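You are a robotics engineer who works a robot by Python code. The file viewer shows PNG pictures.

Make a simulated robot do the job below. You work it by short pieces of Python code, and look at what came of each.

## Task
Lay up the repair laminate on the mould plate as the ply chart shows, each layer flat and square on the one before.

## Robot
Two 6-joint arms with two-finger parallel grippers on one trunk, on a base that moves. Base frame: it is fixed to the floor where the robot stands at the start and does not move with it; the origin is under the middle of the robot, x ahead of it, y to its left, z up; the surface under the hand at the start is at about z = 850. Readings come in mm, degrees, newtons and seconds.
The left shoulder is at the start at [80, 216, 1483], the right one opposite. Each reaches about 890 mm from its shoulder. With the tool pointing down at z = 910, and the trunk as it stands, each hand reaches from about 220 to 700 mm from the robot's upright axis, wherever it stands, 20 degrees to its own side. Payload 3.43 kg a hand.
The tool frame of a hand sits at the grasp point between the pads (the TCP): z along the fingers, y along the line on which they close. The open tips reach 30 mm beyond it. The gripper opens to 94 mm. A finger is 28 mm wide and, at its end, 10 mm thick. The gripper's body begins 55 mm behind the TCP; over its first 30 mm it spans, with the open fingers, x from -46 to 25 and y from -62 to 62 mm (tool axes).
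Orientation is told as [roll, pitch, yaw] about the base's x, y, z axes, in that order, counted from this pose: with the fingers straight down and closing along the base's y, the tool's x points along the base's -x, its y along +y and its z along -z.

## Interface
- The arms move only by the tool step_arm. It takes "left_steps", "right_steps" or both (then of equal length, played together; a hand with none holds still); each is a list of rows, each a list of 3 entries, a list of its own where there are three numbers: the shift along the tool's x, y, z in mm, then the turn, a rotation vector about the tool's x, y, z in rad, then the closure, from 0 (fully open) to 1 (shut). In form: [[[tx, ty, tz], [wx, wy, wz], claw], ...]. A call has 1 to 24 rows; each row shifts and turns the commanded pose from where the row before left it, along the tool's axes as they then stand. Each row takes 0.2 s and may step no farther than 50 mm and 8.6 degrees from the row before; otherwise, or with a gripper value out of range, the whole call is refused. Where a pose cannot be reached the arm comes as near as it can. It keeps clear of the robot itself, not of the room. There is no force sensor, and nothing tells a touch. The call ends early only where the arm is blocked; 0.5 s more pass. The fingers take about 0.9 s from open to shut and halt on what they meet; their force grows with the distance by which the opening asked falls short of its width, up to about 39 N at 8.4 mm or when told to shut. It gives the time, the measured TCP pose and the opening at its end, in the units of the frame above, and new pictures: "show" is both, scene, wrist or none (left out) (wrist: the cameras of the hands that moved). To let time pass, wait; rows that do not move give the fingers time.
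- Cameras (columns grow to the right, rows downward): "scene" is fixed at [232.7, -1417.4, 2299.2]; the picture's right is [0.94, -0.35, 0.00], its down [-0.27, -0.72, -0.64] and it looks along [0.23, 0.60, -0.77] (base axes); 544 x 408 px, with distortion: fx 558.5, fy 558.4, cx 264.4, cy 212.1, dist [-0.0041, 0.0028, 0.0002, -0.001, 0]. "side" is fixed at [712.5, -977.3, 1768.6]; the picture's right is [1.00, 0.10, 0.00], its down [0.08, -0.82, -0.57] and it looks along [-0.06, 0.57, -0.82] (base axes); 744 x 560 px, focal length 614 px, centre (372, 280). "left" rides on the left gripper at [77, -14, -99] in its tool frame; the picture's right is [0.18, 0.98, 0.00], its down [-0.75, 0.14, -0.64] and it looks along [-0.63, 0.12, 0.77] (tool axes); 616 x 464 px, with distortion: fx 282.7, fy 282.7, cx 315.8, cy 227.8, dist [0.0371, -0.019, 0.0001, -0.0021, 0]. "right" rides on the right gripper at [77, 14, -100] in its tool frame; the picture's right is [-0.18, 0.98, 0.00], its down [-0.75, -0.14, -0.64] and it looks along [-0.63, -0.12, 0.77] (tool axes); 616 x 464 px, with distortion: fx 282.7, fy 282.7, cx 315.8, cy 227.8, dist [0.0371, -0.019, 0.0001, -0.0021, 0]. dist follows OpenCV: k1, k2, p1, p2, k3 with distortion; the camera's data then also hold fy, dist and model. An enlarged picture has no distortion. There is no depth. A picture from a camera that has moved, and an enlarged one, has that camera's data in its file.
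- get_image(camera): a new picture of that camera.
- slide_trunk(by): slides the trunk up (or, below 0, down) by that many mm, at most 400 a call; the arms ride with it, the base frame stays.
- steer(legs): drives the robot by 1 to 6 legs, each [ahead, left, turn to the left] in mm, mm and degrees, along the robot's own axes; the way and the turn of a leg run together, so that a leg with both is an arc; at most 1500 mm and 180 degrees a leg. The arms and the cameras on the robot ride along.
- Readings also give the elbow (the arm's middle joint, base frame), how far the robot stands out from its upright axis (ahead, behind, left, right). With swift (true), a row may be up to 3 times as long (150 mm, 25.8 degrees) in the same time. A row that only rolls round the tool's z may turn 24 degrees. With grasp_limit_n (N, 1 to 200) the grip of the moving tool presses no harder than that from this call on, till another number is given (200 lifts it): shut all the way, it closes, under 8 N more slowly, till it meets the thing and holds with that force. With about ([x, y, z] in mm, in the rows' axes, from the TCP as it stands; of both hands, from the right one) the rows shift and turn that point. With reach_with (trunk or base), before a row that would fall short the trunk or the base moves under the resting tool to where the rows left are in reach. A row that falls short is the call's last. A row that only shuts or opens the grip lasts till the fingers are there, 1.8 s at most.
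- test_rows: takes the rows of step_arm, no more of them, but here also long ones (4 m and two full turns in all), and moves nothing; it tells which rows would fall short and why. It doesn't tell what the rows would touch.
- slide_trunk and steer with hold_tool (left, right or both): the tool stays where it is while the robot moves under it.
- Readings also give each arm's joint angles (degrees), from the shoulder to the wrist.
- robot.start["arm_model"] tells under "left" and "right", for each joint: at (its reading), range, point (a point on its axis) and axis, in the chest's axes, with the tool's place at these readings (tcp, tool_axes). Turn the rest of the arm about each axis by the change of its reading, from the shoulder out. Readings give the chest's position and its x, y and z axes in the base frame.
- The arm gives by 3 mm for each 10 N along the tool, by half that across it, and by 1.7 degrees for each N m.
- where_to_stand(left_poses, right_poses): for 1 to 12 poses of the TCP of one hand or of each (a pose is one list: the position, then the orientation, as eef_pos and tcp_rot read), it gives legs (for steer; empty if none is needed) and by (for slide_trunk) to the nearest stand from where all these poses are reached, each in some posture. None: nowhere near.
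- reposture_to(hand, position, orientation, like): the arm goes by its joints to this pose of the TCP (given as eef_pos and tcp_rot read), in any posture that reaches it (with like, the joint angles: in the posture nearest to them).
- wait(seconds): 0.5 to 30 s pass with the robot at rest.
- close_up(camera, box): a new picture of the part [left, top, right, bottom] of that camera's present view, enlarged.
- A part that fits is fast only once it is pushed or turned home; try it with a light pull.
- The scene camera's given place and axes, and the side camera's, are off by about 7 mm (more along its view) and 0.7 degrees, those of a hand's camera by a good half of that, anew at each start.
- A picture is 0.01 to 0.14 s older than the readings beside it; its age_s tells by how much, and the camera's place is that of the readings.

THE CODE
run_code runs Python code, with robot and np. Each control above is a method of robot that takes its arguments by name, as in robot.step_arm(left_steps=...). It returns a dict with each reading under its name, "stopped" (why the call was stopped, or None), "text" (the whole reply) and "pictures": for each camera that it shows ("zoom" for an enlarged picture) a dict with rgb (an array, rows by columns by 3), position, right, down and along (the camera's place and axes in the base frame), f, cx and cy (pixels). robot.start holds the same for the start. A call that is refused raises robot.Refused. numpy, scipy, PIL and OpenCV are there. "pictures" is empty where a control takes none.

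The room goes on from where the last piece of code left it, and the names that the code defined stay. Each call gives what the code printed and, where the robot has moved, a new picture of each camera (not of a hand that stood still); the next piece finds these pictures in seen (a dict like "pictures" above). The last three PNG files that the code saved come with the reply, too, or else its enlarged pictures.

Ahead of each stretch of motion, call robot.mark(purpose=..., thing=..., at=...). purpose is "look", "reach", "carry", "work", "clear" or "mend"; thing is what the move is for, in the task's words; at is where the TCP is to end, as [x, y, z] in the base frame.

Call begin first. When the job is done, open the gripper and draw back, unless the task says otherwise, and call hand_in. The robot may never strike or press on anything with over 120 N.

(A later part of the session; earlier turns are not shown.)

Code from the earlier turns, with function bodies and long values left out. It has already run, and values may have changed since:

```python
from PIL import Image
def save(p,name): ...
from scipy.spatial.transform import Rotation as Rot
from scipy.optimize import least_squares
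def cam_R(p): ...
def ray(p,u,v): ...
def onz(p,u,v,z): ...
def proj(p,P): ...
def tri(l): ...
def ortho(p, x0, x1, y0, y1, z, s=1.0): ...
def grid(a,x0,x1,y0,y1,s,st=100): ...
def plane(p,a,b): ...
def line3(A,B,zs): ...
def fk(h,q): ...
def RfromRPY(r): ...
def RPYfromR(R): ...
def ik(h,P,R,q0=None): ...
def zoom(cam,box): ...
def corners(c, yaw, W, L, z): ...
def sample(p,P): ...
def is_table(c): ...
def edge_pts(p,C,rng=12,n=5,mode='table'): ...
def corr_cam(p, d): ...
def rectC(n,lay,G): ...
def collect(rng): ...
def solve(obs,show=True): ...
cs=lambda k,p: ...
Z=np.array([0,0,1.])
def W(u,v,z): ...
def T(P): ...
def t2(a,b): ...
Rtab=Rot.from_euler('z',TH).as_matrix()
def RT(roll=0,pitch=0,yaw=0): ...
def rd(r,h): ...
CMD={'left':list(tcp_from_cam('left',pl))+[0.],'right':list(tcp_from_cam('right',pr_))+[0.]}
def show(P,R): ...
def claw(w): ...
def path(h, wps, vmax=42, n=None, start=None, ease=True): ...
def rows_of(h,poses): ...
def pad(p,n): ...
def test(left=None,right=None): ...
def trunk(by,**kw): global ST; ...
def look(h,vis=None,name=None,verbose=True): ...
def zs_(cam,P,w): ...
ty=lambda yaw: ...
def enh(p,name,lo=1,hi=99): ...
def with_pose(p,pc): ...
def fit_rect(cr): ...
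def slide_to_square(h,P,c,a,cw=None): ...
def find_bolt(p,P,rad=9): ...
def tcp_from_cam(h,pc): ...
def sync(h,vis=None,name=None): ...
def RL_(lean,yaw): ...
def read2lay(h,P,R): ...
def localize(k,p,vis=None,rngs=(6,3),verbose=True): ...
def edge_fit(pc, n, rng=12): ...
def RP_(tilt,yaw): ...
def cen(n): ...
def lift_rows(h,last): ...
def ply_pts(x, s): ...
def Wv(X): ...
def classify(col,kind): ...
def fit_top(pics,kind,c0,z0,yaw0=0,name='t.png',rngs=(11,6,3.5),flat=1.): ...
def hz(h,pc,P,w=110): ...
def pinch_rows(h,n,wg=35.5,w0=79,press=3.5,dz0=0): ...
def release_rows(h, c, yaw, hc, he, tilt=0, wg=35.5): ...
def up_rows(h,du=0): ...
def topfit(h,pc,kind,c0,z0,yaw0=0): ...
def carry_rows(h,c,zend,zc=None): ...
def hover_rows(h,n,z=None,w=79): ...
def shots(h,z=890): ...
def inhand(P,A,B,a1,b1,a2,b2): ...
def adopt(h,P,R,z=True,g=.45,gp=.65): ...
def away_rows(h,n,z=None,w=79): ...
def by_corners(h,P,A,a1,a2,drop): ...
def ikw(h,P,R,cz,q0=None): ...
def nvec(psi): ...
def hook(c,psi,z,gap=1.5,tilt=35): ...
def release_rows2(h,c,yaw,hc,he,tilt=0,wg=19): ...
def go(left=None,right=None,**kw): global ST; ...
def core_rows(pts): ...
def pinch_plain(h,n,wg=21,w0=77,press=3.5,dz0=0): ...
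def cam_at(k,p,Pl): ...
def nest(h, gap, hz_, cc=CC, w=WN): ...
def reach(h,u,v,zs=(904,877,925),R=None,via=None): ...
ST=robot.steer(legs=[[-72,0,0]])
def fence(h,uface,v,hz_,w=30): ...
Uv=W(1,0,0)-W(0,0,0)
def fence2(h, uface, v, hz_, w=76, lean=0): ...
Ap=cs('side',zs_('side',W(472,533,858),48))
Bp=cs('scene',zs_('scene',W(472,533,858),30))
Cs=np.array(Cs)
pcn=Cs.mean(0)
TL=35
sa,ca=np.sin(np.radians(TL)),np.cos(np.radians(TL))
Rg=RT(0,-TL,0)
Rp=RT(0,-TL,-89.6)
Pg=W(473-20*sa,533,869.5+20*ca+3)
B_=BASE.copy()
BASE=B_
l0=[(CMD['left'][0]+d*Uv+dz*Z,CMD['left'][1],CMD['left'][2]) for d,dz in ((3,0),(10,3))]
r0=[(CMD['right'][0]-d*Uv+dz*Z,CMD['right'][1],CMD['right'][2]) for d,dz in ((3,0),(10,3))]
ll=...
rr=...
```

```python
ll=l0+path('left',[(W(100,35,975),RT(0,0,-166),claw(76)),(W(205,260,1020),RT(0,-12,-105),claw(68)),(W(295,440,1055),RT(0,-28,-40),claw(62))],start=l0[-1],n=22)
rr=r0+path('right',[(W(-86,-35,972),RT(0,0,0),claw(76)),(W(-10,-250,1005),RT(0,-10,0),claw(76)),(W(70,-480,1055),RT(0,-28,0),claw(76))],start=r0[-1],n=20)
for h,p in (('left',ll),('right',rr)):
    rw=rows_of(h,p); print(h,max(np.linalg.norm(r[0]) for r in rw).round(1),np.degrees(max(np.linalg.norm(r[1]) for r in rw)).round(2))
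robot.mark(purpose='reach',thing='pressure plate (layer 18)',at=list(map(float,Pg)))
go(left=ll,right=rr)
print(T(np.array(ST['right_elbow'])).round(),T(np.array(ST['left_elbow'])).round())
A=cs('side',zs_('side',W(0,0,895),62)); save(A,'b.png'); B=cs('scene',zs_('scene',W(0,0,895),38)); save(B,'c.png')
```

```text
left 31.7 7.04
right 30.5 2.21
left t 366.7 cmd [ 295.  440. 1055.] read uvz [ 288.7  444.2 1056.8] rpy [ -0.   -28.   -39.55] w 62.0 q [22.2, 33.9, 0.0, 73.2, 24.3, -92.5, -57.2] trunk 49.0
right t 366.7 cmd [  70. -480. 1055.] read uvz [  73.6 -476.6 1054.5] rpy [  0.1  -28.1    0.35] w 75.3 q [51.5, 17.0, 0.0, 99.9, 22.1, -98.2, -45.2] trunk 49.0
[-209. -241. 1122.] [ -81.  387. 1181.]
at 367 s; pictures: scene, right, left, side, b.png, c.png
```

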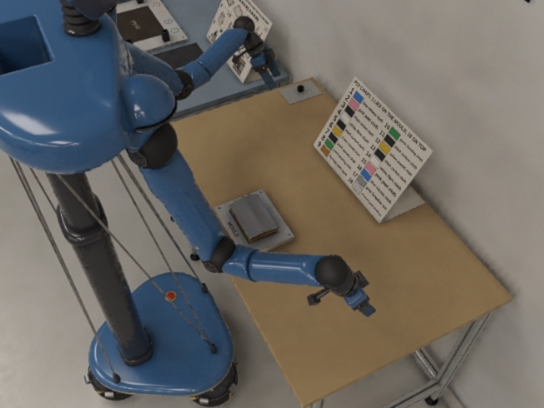

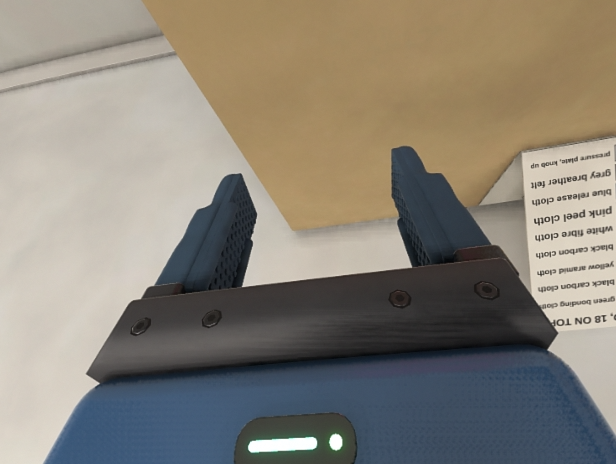

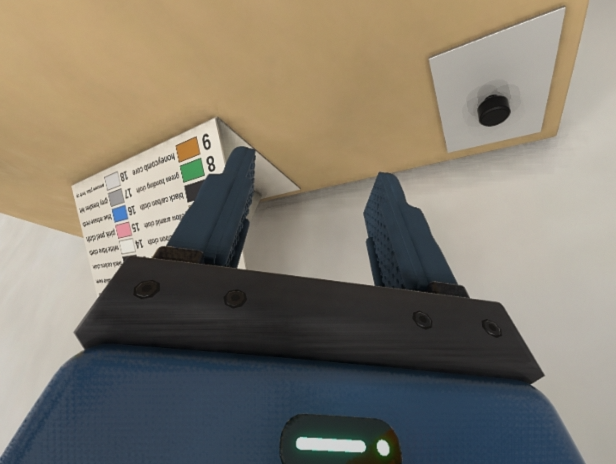

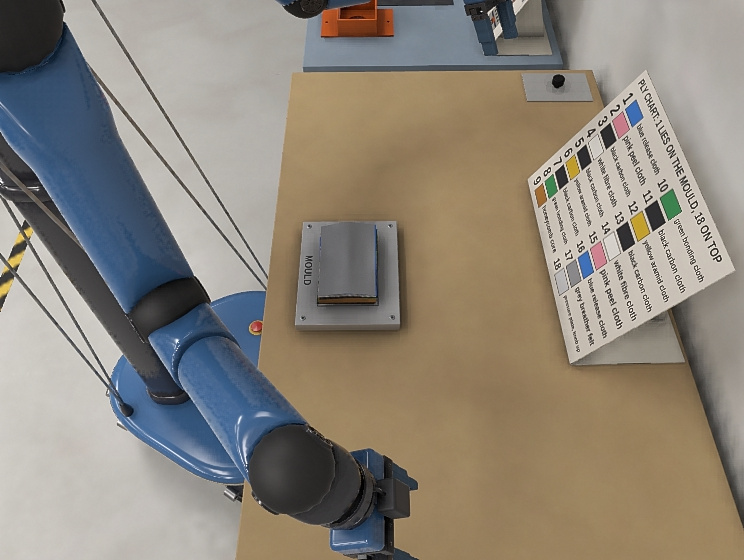

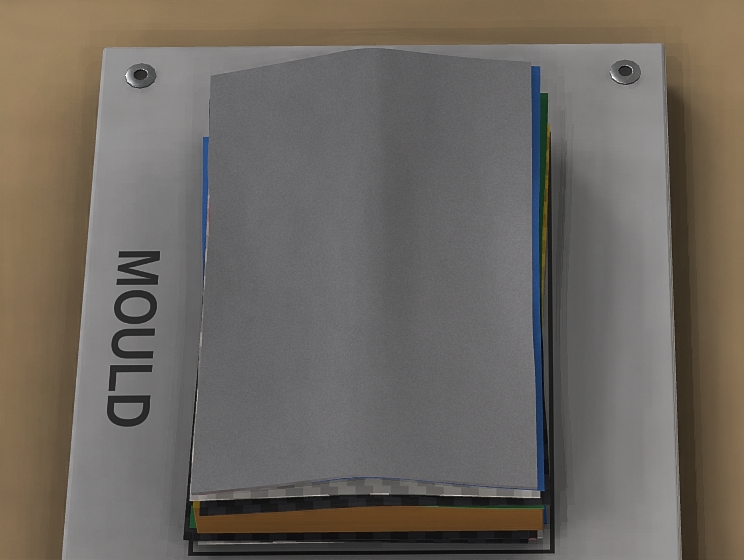

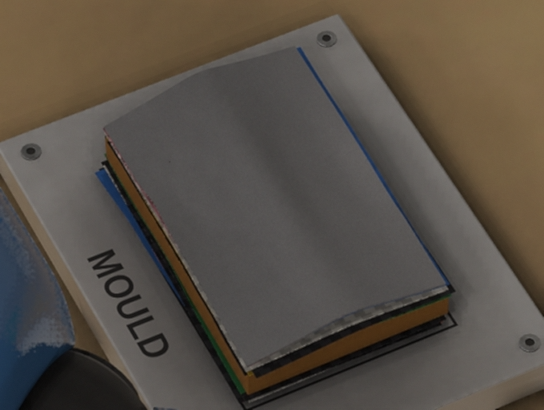

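```python
ch=zoom('side',[505,60,744,375]); Image.fromarray(np.asarray(ch['rgb']).astype('uint8')).rotate(64,expand=True,resample=Image.BICUBIC).save('a.png')
r0={h:rd(ST,h)[0] for h in CMD}
ST=robot.steer(legs=[[72,65,0]]); print(ST['stopped'],ST['robot x, y, heading'])
for h in CMD:
    d=rd(ST,h)[0]-r0[h]; CMD[h][0]=CMD[h][0]+d; print(h,(T(r0[h]+d)-T(r0[h])).round(1))
BASE=BASE+d*np.array([1,1,0])
trunk(-95)
for h in CMD: print(h,T(CMD[h][0]).round(1),show(*rd(ST,h)))
pl=zoom('left',[0,0,616,464]); save(pl,'b.png')
```

```text
None [281.0, -216.6, 5.6]
left [71.6 63.8 -0.9]
right [71.2 63.8  0.1]
trunk moved -95.0 None
left [366.6 503.8 959.1] uvz [360.2 505.5 961.3] rpy [  0.   -28.   -39.75]
right [ 141.2 -416.2  960.1] uvz [ 143.  -413.9  959.5] rpy [ -0.1  -27.9    0.25]
at 370 s; pictures: scene, right, left, side, a.png, b.png
```

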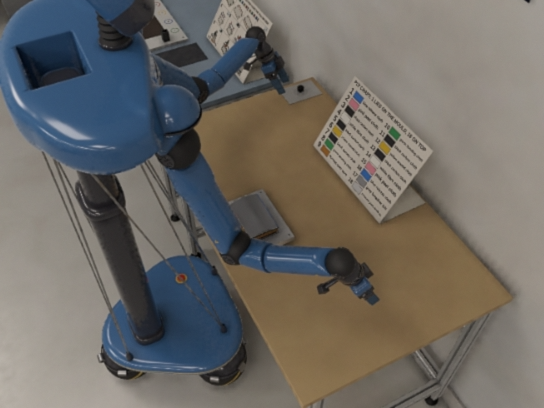

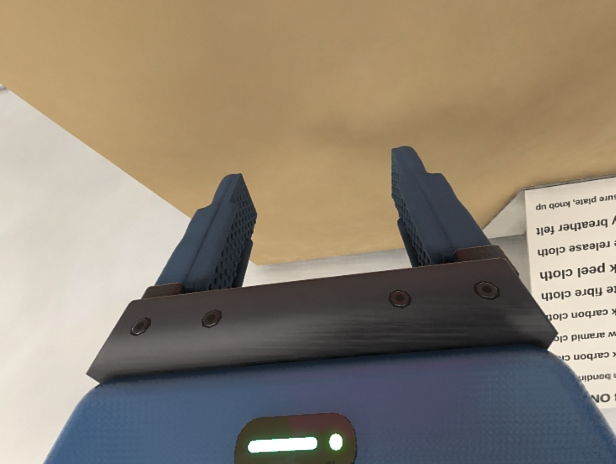

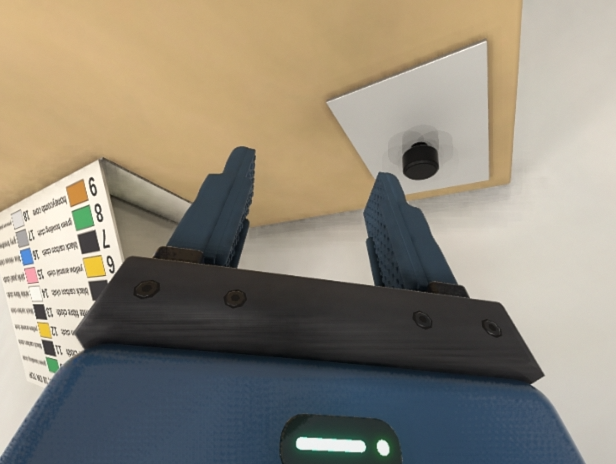

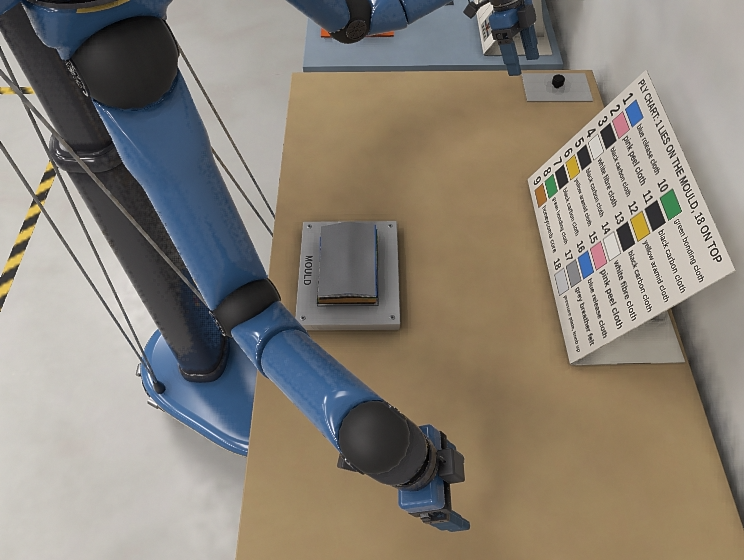

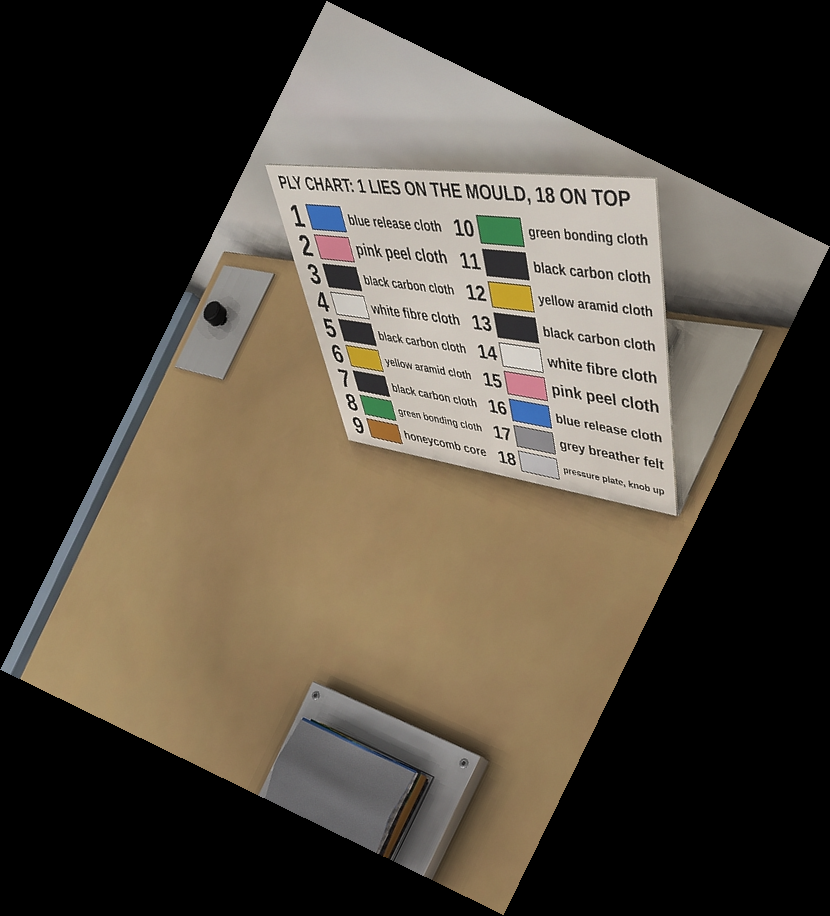

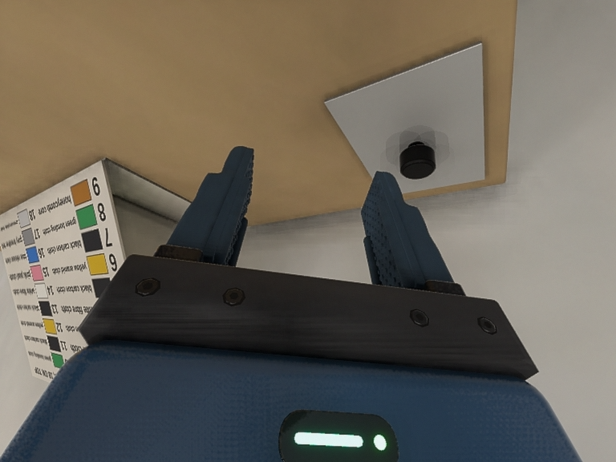

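```python
PLC={'nr':W(398.3,483.8,850),'nl':W(398.7,583.2,850),'fl':W(548.4,581.8,850),'fr':W(547.6,483,850)}
def loc_pts(h,p,obs,P0,wrot=8):
    q=cam_at(h,p,P0); R0_=cam_R(q)
    def mk(x):
        Rn=R0_@Rot.from_rotvec(np.radians(x[3:])).as_matrix().T; r=dict(q); r['position']=q['position']+x[:3]; r['right'],r['down'],r['along']=Rn[0],Rn[1],Rn[2]; return r
    f=lambda x: np.r_[np.concatenate([proj(mk(x),Pw)[0]-np.array(px) for Pw,px in obs]),x[3:]*wrot]
    s=least_squares(f,np.zeros(6)); pc=mk(s.x); P,R=tcp_from_cam(h,pc); print('res',s.fun.round(1),show(P,R)); return P,R,pc
P,R,pc=loc_pts('left',pl,[(PLC['nr'],(324,101)),(PLC['nl'],(482,42)),(PLC['fl'],(484.5,178))],CMD['left'][0],wrot=2)
print(proj(pc,W(473,533,875.5)),proj(pc,W(473,533,850)))
```

```text
res [ 0.2  0.5 -0.2 -0.4  0.1 -0.  -0.4 -0.1  0.7] uvz [365.8 504.1 961. ] rpy [ -0.02 -28.26 -39.92]
[[417.7629682  170.29808148]] [[416.18602446 144.97840336]]
at 370 s; pictures: none, as the robot has not moved
```

```python
adopt('left',P,R,gp=.9)
dirg=Rg[:,2]; Rg=RT(0,-TL,-.6); dirg=Rg[:,2]
Ph=Pg-30*dirg
ll=path('left',[(Pg-48*dirg+W(-8,-3,0)-W(0,0,0),RT(0,-34,-4),claw(58)),(Ph,Rg,claw(56))],vmax=40)
go(left=ll)
pl=zoom('left',[0,0,616,464]); save(pl,'a.png')
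Ap2=cs('side',zs_('side',W(460,533,875),55)); save(Ap2,'b.png'); Bp2=cs('scene',zs_('scene',W(460,533,875),34)); save(Bp2,'c.png')
```

```text
left t 373.0 cmd [444.3 533.2 913.5] read uvz [437.  536.7 915.1] rpy [  0.2  -35.1   -0.45] w 55.2 q [18.1, 37.3, 0.0, 56.4, 11.8, -60.4, -21.0] trunk 144.0
at 373 s; pictures: scene, left, side, a.png, b.png, c.png
```

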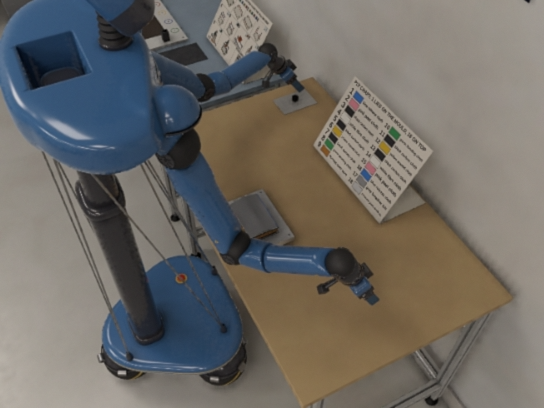

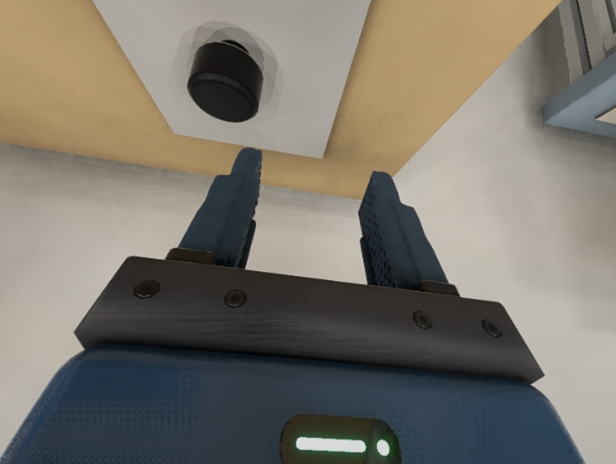

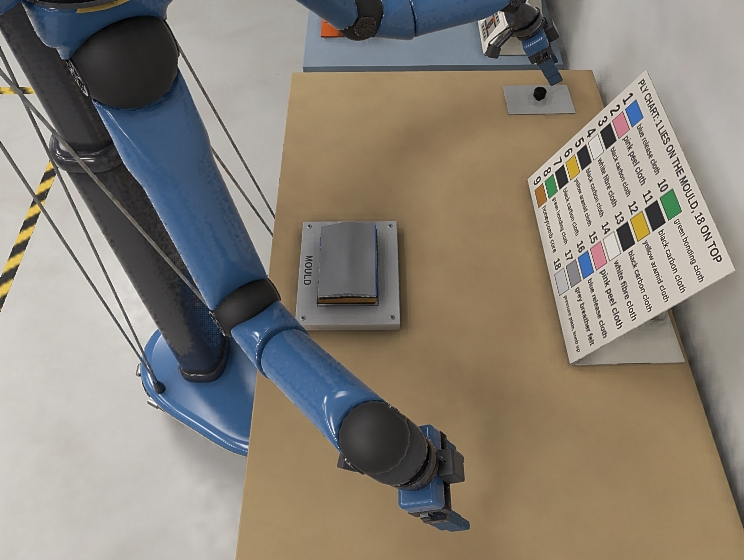

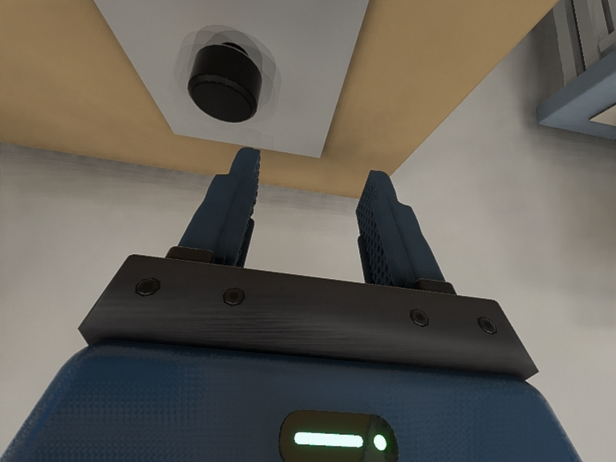

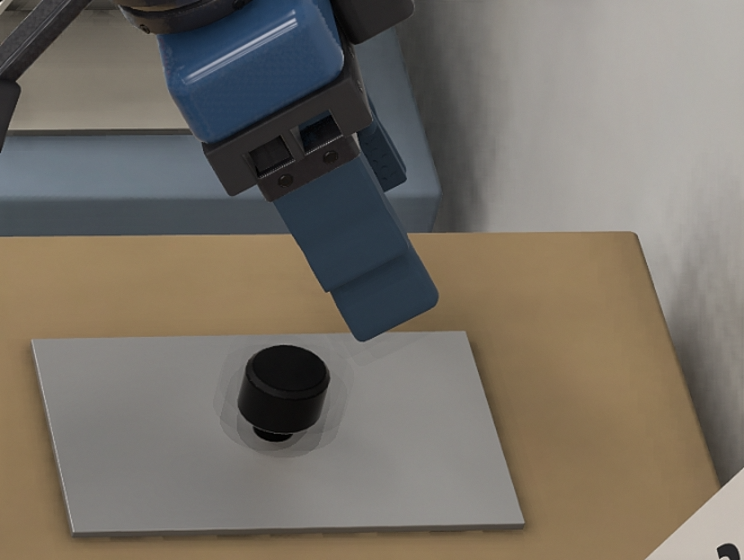

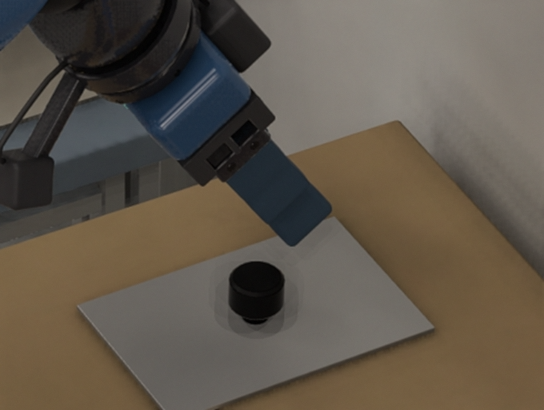

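```python
old=np.asarray(Ap2['rgb']).astype(float)
ST2=robot.wait(seconds=1.0)
Ap3=cs('side',zs_('side',W(460,533,875),55)); print('mean diff',np.abs(np.asarray(Ap3['rgb']).astype(float)-old)[320:550,20:540].mean())
Ap=cs('side',zs_('side',W(425,487,858),48)); save(Ap,'a.png'); Bp=cs('scene',zs_('scene',W(425,487,858),30)); save(Bp,'b.png')
print([T(onz(Ap2,*p,850)).round(1) for p in ((32,339),(465,331),(524,523),(73,533))])
A=cs('side',zs_('side',W(0,0,895),62)); save(A,'c.png')
```

```text
mean diff 0.8979347826086956
[array([348.1, 538.2, 850. ]), array([497.6, 540.4, 850. ]), array([499., 441., 850.]), array([349.3, 437.9, 850. ])]
at 374 s; pictures: scene, side, a.png, b.png, c.png
```

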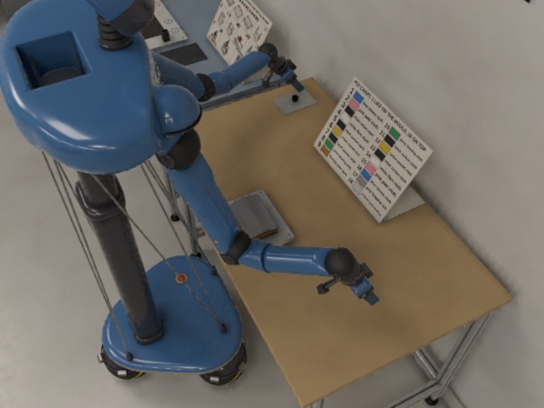

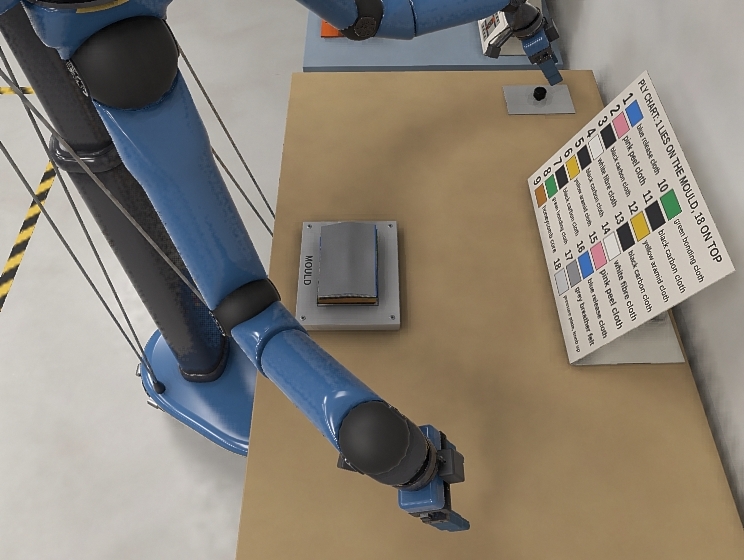

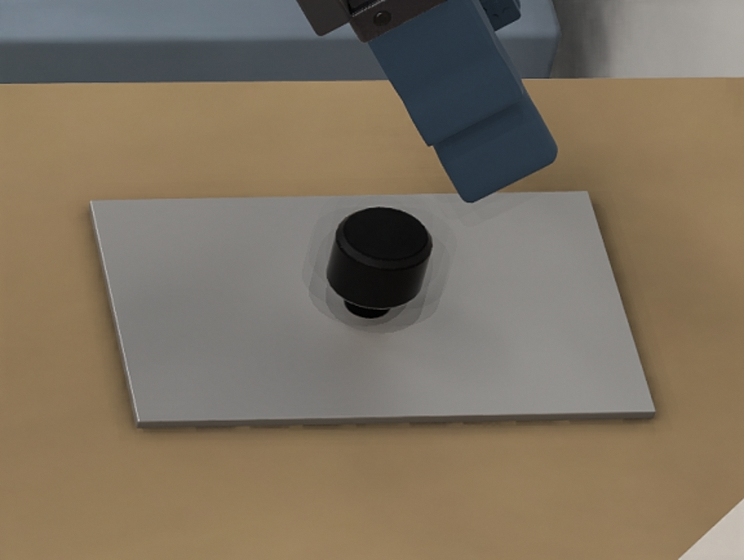

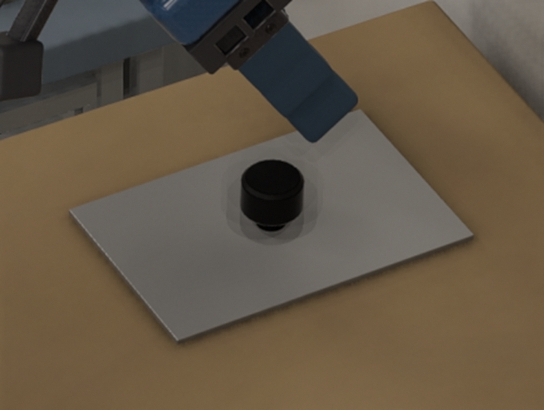

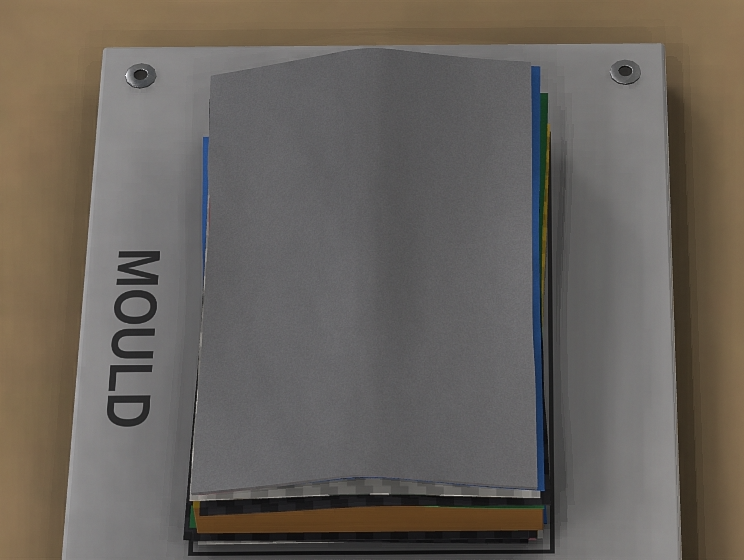

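```python
Cs=[]
for a,b in (((90,201),(68,210)),((587,191),(362,110)),((655,412),(474,234)),((138,422),(177,339))):
    p1,p2=T(onz(Ap,*a,850)),T(onz(Bp,*b,850)); print(p1.round(1),p2.round(1)); Cs.append(.6*p1+.4*p2)
Cs=np.array(Cs); pcn=Cs.mean(0); pyaw=np.degrees(np.arctan2(*((Cs[1]-Cs[0]+Cs[2]-Cs[3])[[1,0]]))); print('centre',pcn.round(1),'yaw',pyaw.round(2))
P,R,pc=loc_pts('left',pl,[(W(*Cs[1]),(321,157)),(W(*Cs[2]),(175,134)),(W(pcn[0],pcn[1],875.5),(221,101))],CMD['left'][0],wrot=6)
adopt('left',P,R,gp=.8)
Rg=RT(0,-TL,pyaw); dirg=Rg[:,2]
Kp=W(pcn[0],pcn[1],869.5); Pg=Kp-20*dirg+3*Z; Ph=Pg-32*dirg
ll=path('left',[((CMD['left'][0]+Ph)/2+9*Z,Rg,claw(56)),(Ph,Rg,claw(56))],vmax=30)
robot.mark(purpose='reach',thing='pressure plate (layer 18)',at=list(map(float,Pg)))
go(left=ll)
pl=zoom('left',[0,0,616,464]); save(pl,'a.png')
Ap2=cs('side',zs_('side',W(415,489,875),55)); save(Ap2,'b.png')
```

```text
[347.8 537.9 850. ] [347.5 538.3 850. ]
[497.6 540.6 850. ] [498.2 539.9 850. ]
[499.  440.7 850. ] [499.6 441.7 850. ]
[349.4 438.2 850. ] [349.8 439.6 850. ]
centre [423.6 489.6 850. ] yaw 0.86
res [-0.  -0.4 -1.2 -1.1  0.7  0.9 -0.1  0.4 -0.7] uvz [444.4 533.2 912.4] rpy [  0.15 -35.12  -1.14]
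left t 375.3 cmd [393.8 489.1 915.1] read uvz [386.8 490.  916.3] rpy [  0.2  -35.2    1.35] w 55.7 q [14.5, 25.3, 0.0, 76.9, 7.7, -67.8, -13.5] trunk 144.0
at 375 s; pictures: scene, left, side, a.png, b.png
```

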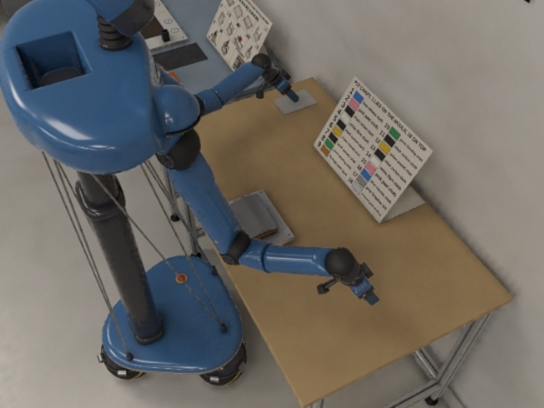

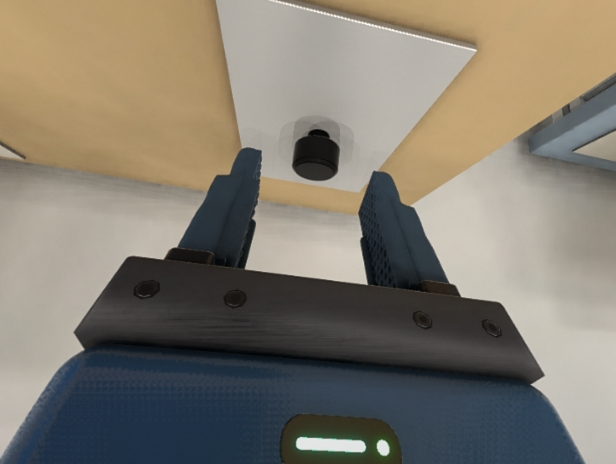

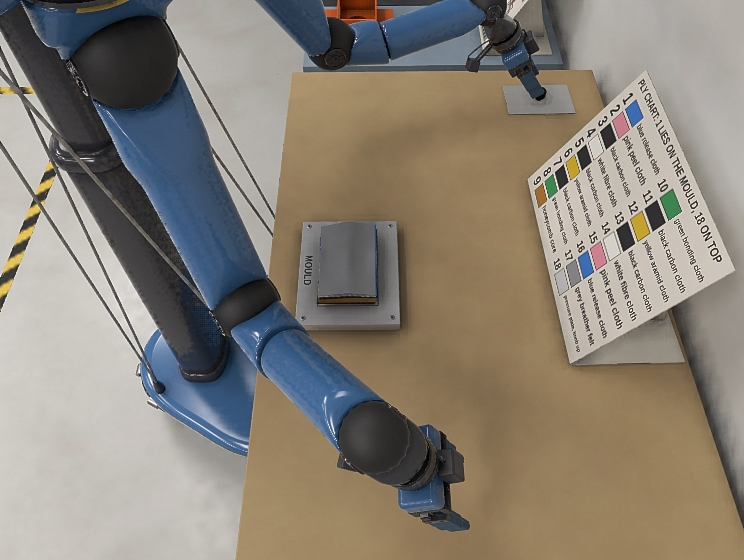

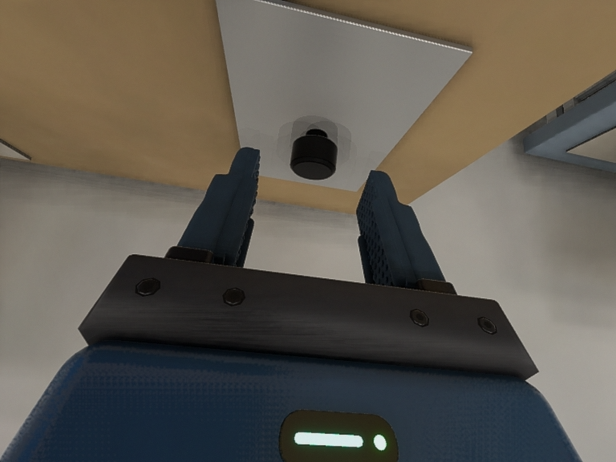

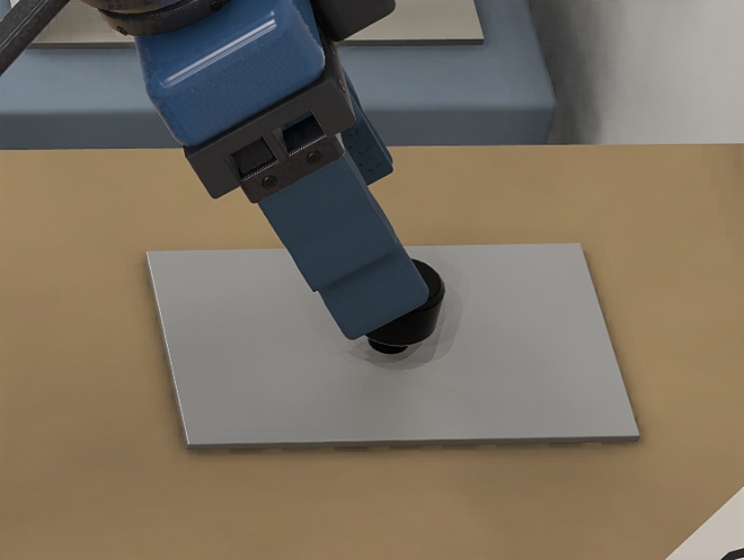

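```python
P,R,pc=loc_pts('left',pl,[(W(*Cs[0]),(472,51)),(W(pcn[0],pcn[1],875.5),(313,170.5)),(W(pcn[0],pcn[1],850),(317,135))],CMD['left'][0],wrot=6)
print('tip corners by side',T(onz(Ap2,350,339,880)).round(1))
adopt('left',P,R,gp=.7)
rows=[(Pg-d*dirg,Rg,claw(w)) for d,w in ((21,54),(10,50),(3,46),(0,42))]+[(Pg,Rg,claw(18))]
go(left=rows)
Ap2=cs('side',zs_('side',W(415,489,875),55)); save(Ap2,'b.png'); save(zoom('left',[150,60,480,308]),'a.png')
```

```text
res [-0.   0.1 -0.1  0.5  0.1 -0.7  0.   0.1 -0. ] uvz [390.1 487.6 915.8] rpy [  0.29 -35.27   0.59]
tip corners by side [399.1 453.7 880. ]
left t 376.9 cmd [412.1 489.4 888.9] read uvz [407.5 491.5 887.6] rpy [  0.   -35.     1.35] w 27.3 q [14.1, 29.2, 0.0, 65.7, 8.1, -60.7, -14.2] trunk 144.0
at 377 s; pictures: scene, left, side, b.png, a.png
```

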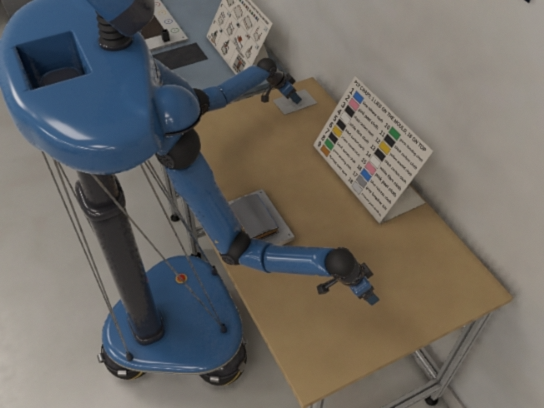

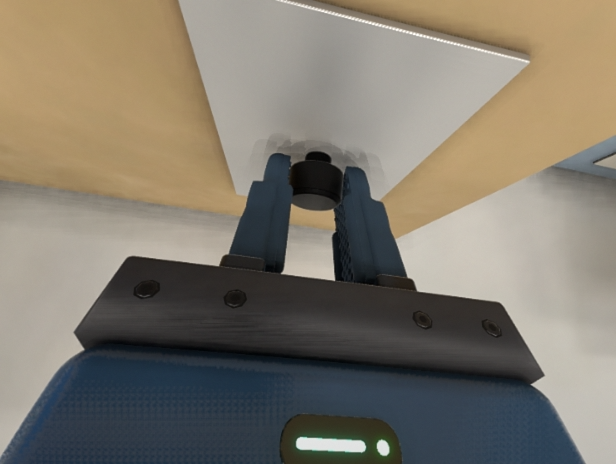

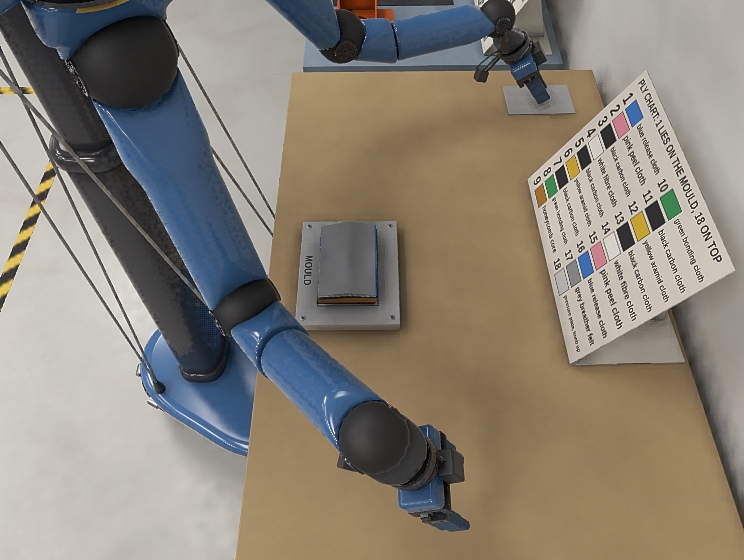

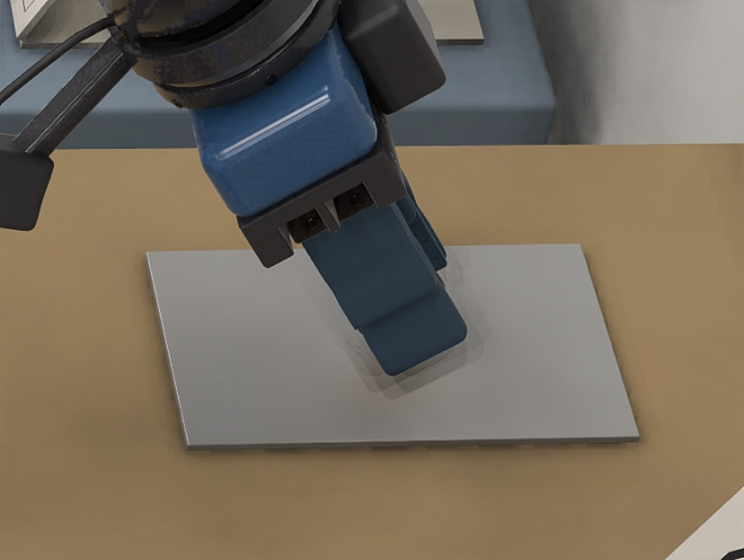

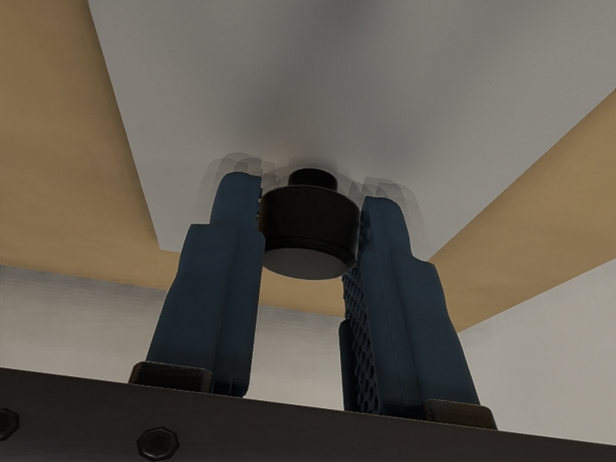

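```python
cg_=CMD['left'][2]; Rp=RT(0,-TL,-90.3)
lift=[(Pg+dz*Z,Rg,cg_) for dz in (3,9,18)]
tg=T(Pg)
ll=lift+path('left',[(W(tg[0]-35,tg[1]-22,935),RT(0,-TL,-4)),(W(180,250,978),RT(0,-TL,-50)),(W(25,50,980),RT(0,-TL,-88)),(W(-1,11.5,968),Rp)],start=lift[-1],vmax=36)
print(len(ll))
robot.mark(purpose='carry',thing='pressure plate (layer 18)',at=list(map(float,W(-1,11.5,938))))
go(left=ll)
A=cs('side',zs_('side',W(0,0,915),75)); save(A,'b.png'); B=cs('scene',zs_('scene',W(0,0,915),48)); save(B,'c.png'); pl=zoom('left',[0,0,616,464]); save(pl,'a.png')
```

```text
24
left t 382.2 cmd [ -1.   11.5 968. ] read uvz [  1.1  11.1 973.3] rpy [ -0.3  -35.   -89.65] w 27.3 q [-46.1, -0.3, 0.0, 122.5, 23.4, -94.9, -35.5] trunk 144.0
at 382 s; pictures: scene, left, side, b.png, c.png, a.png
```

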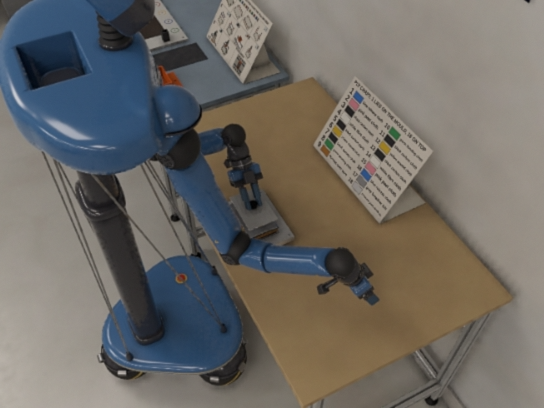

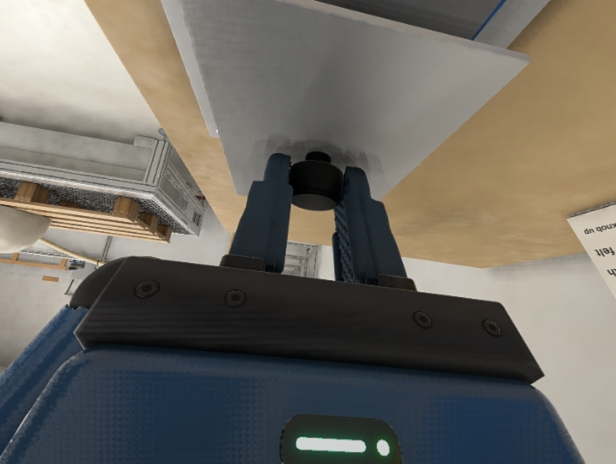

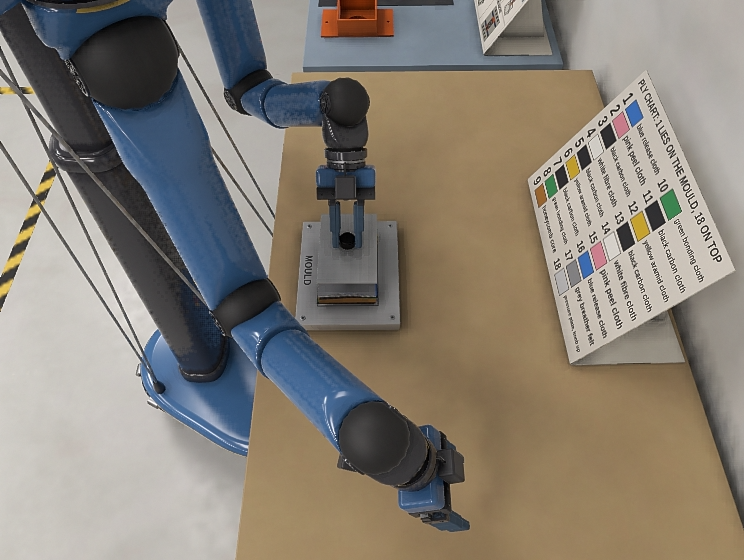

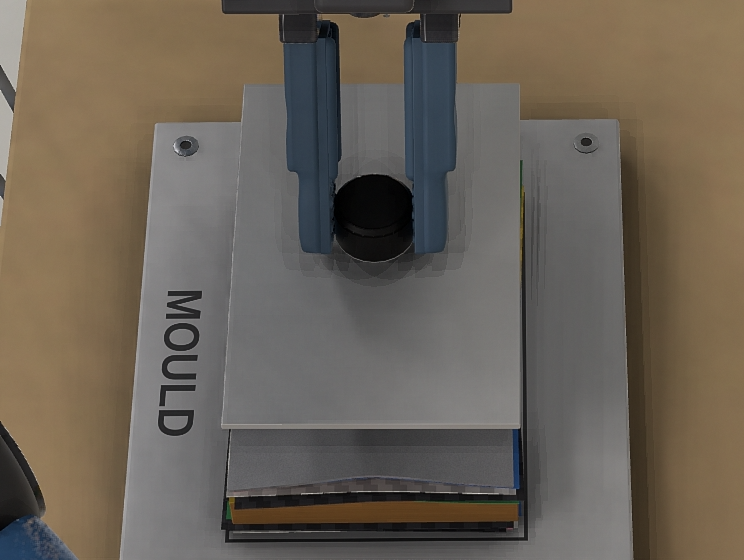

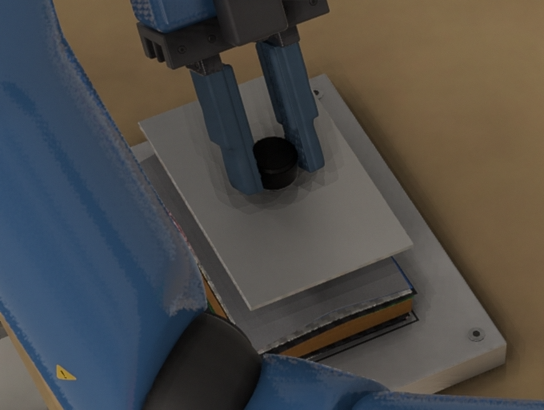

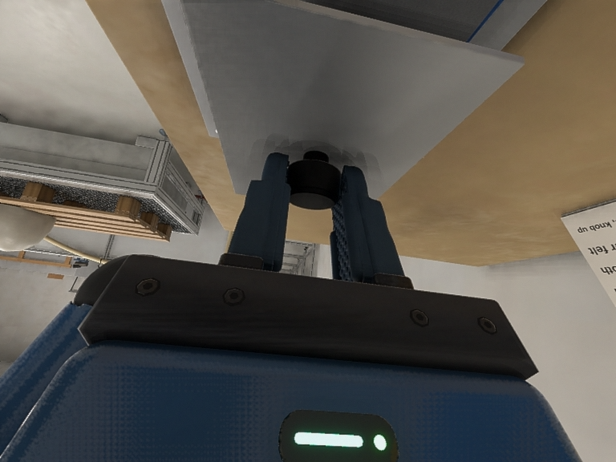

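```python
def plate_fit(obs,x0,wt=.3):
    L={'nr':(-50,-75),'fr':(50,-75),'fl':(50,75),'nl':(-50,75)}
    def pt(x,k): return W(*(x[:3]+Rot.from_euler('xyz',x[3:],degrees=True).apply([*L[k],0])))
    f=lambda x: np.r_[np.concatenate([proj(p,pt(x,k))[0]-np.array(px) for p,k,px in obs]),x[3:5]*wt]
    s=least_squares(f,np.array(x0,float)); print('plate top centre',s.x[:3].round(1),'rpy',s.x[3:].round(2),'res',np.abs(s.fun).max().round(1)); return s.x
x=plate_fit([(A,'nl',(245,85)),(A,'fl',(519,84)),(A,'nr',(222,424)),(A,'fr',(520,424)),(B,'nl',(138,123)),(B,'nr',(251,305)),(B,'fr',(413,244))],[0,0,930,0,0,0])
```

```text
plate top centre [  1.2   1.1 933.3] rpy [-0.49  0.42 -0.26] res 2.5
at 382 s; pictures: none, as the robot has not moved
```

```python
Q,R_,c_=CMD['left']; dv_=W(-2,-1.4,0)-W(0,0,0)
R2=Rtab@Rot.from_euler('xy',[.3,-.3],degrees=True).as_matrix()@Rtab.T@R_
rows=[(Q+f*dv_-dz*Z,R2,c_) for f,dz in ((.5,5),(1,11),(1,16),(1,18))]
go(left=rows)
A=cs('side',zs_('side',W(0,0,900),66)); save(A,'b.png'); B=cs('scene',zs_('scene',W(0,0,900),42)); save(B,'c.png')
```

```text
left t 383.4 cmd [ -3.   10.1 950. ] read uvz [ -1.1   8.6 953.9] rpy [  0.1  -34.5  -89.85] w 27.3 q [-46.8, -1.3, 0.0, 120.1, 22.6, -91.7, -36.4] trunk 144.0
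at 383 s; pictures: scene, left, side, b.png, c.png
```

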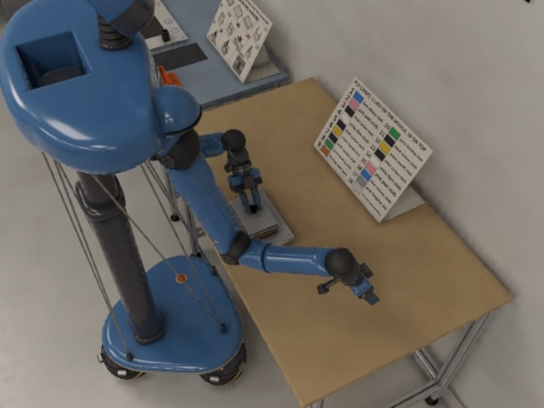

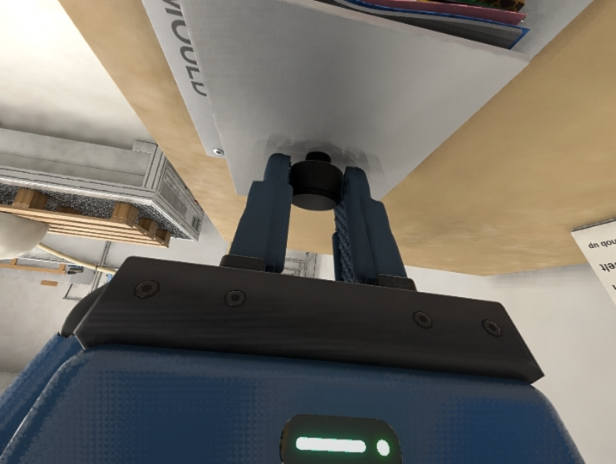

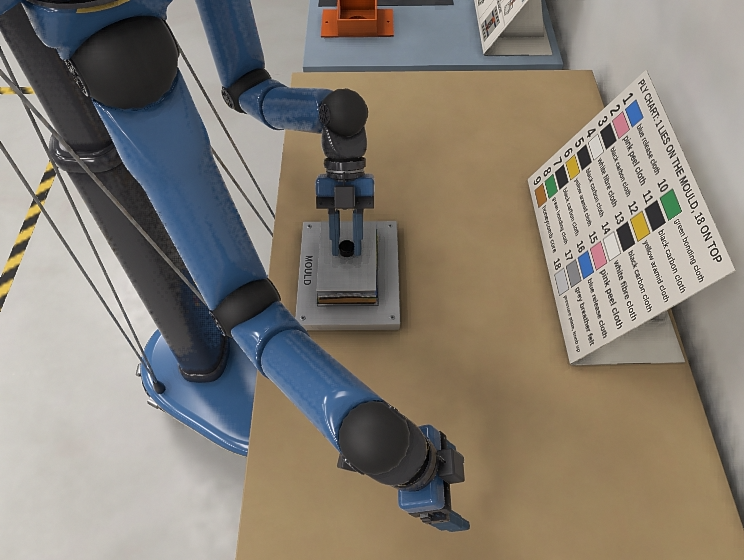

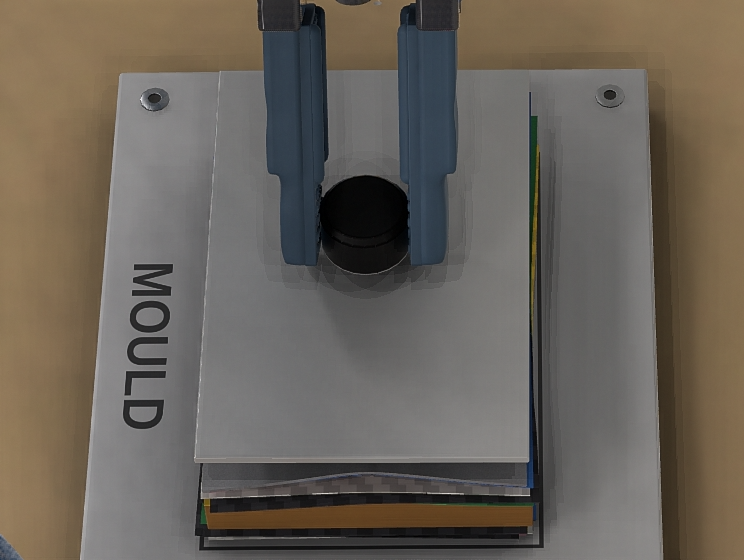

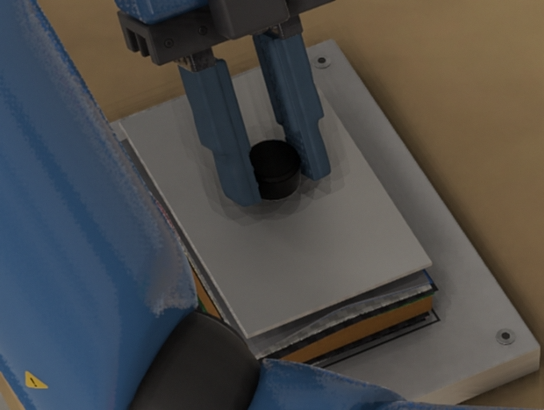

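```python
x=plate_fit([(A,'nl',(220,71)),(A,'fl',(529,70)),(A,'nr',(195,457.5)),(A,'fr',(528,457)),(B,'nl',(119,121)),(B,'nr',(247,335)),(B,'fr',(431,263))],[0,0,914,0,0,0])
Q,R_,c_=CMD['left']; dv_=W(np.clip(-.8-x[0],-1.5,1.5)*.6,np.clip(-.3-x[1],-1.5,1.5)*.6,0)-W(0,0,0); D_=x[2]-897.5; print(D_,T(W(0,0,0)+dv_))
rows=[(Q+min(1,2.5*f)*dv_-f*D_*Z,R_,c_) for f in (.2,.42,.62,.8,.92,1)]
go(left=rows)
A=cs('side',zs_('side',W(0,0,890),62)); save(A,'b.png'); B=cs('scene',zs_('scene',W(0,0,890),40)); save(B,'c.png'); save(zoom('left',[280,0,600,240]),'a.png')
```

```text
plate top centre [ -0.7  -0.3 914. ] rpy [ 0.29  0.15 -0.36] res 1.1
16.511297648501454 [-0.08336716 -0.00326299  0.        ]
left t 384.8 cmd [ -3.1  10.1 933.5] read uvz [ -1.5  10.8 936.5] rpy [  0.   -34.7  -89.85] w 27.3 q [-46.6, -2.4, 0.0, 118.0, 22.8, -88.8, -37.9] trunk 144.0
at 385 s; pictures: scene, left, side, b.png, c.png, a.png
```

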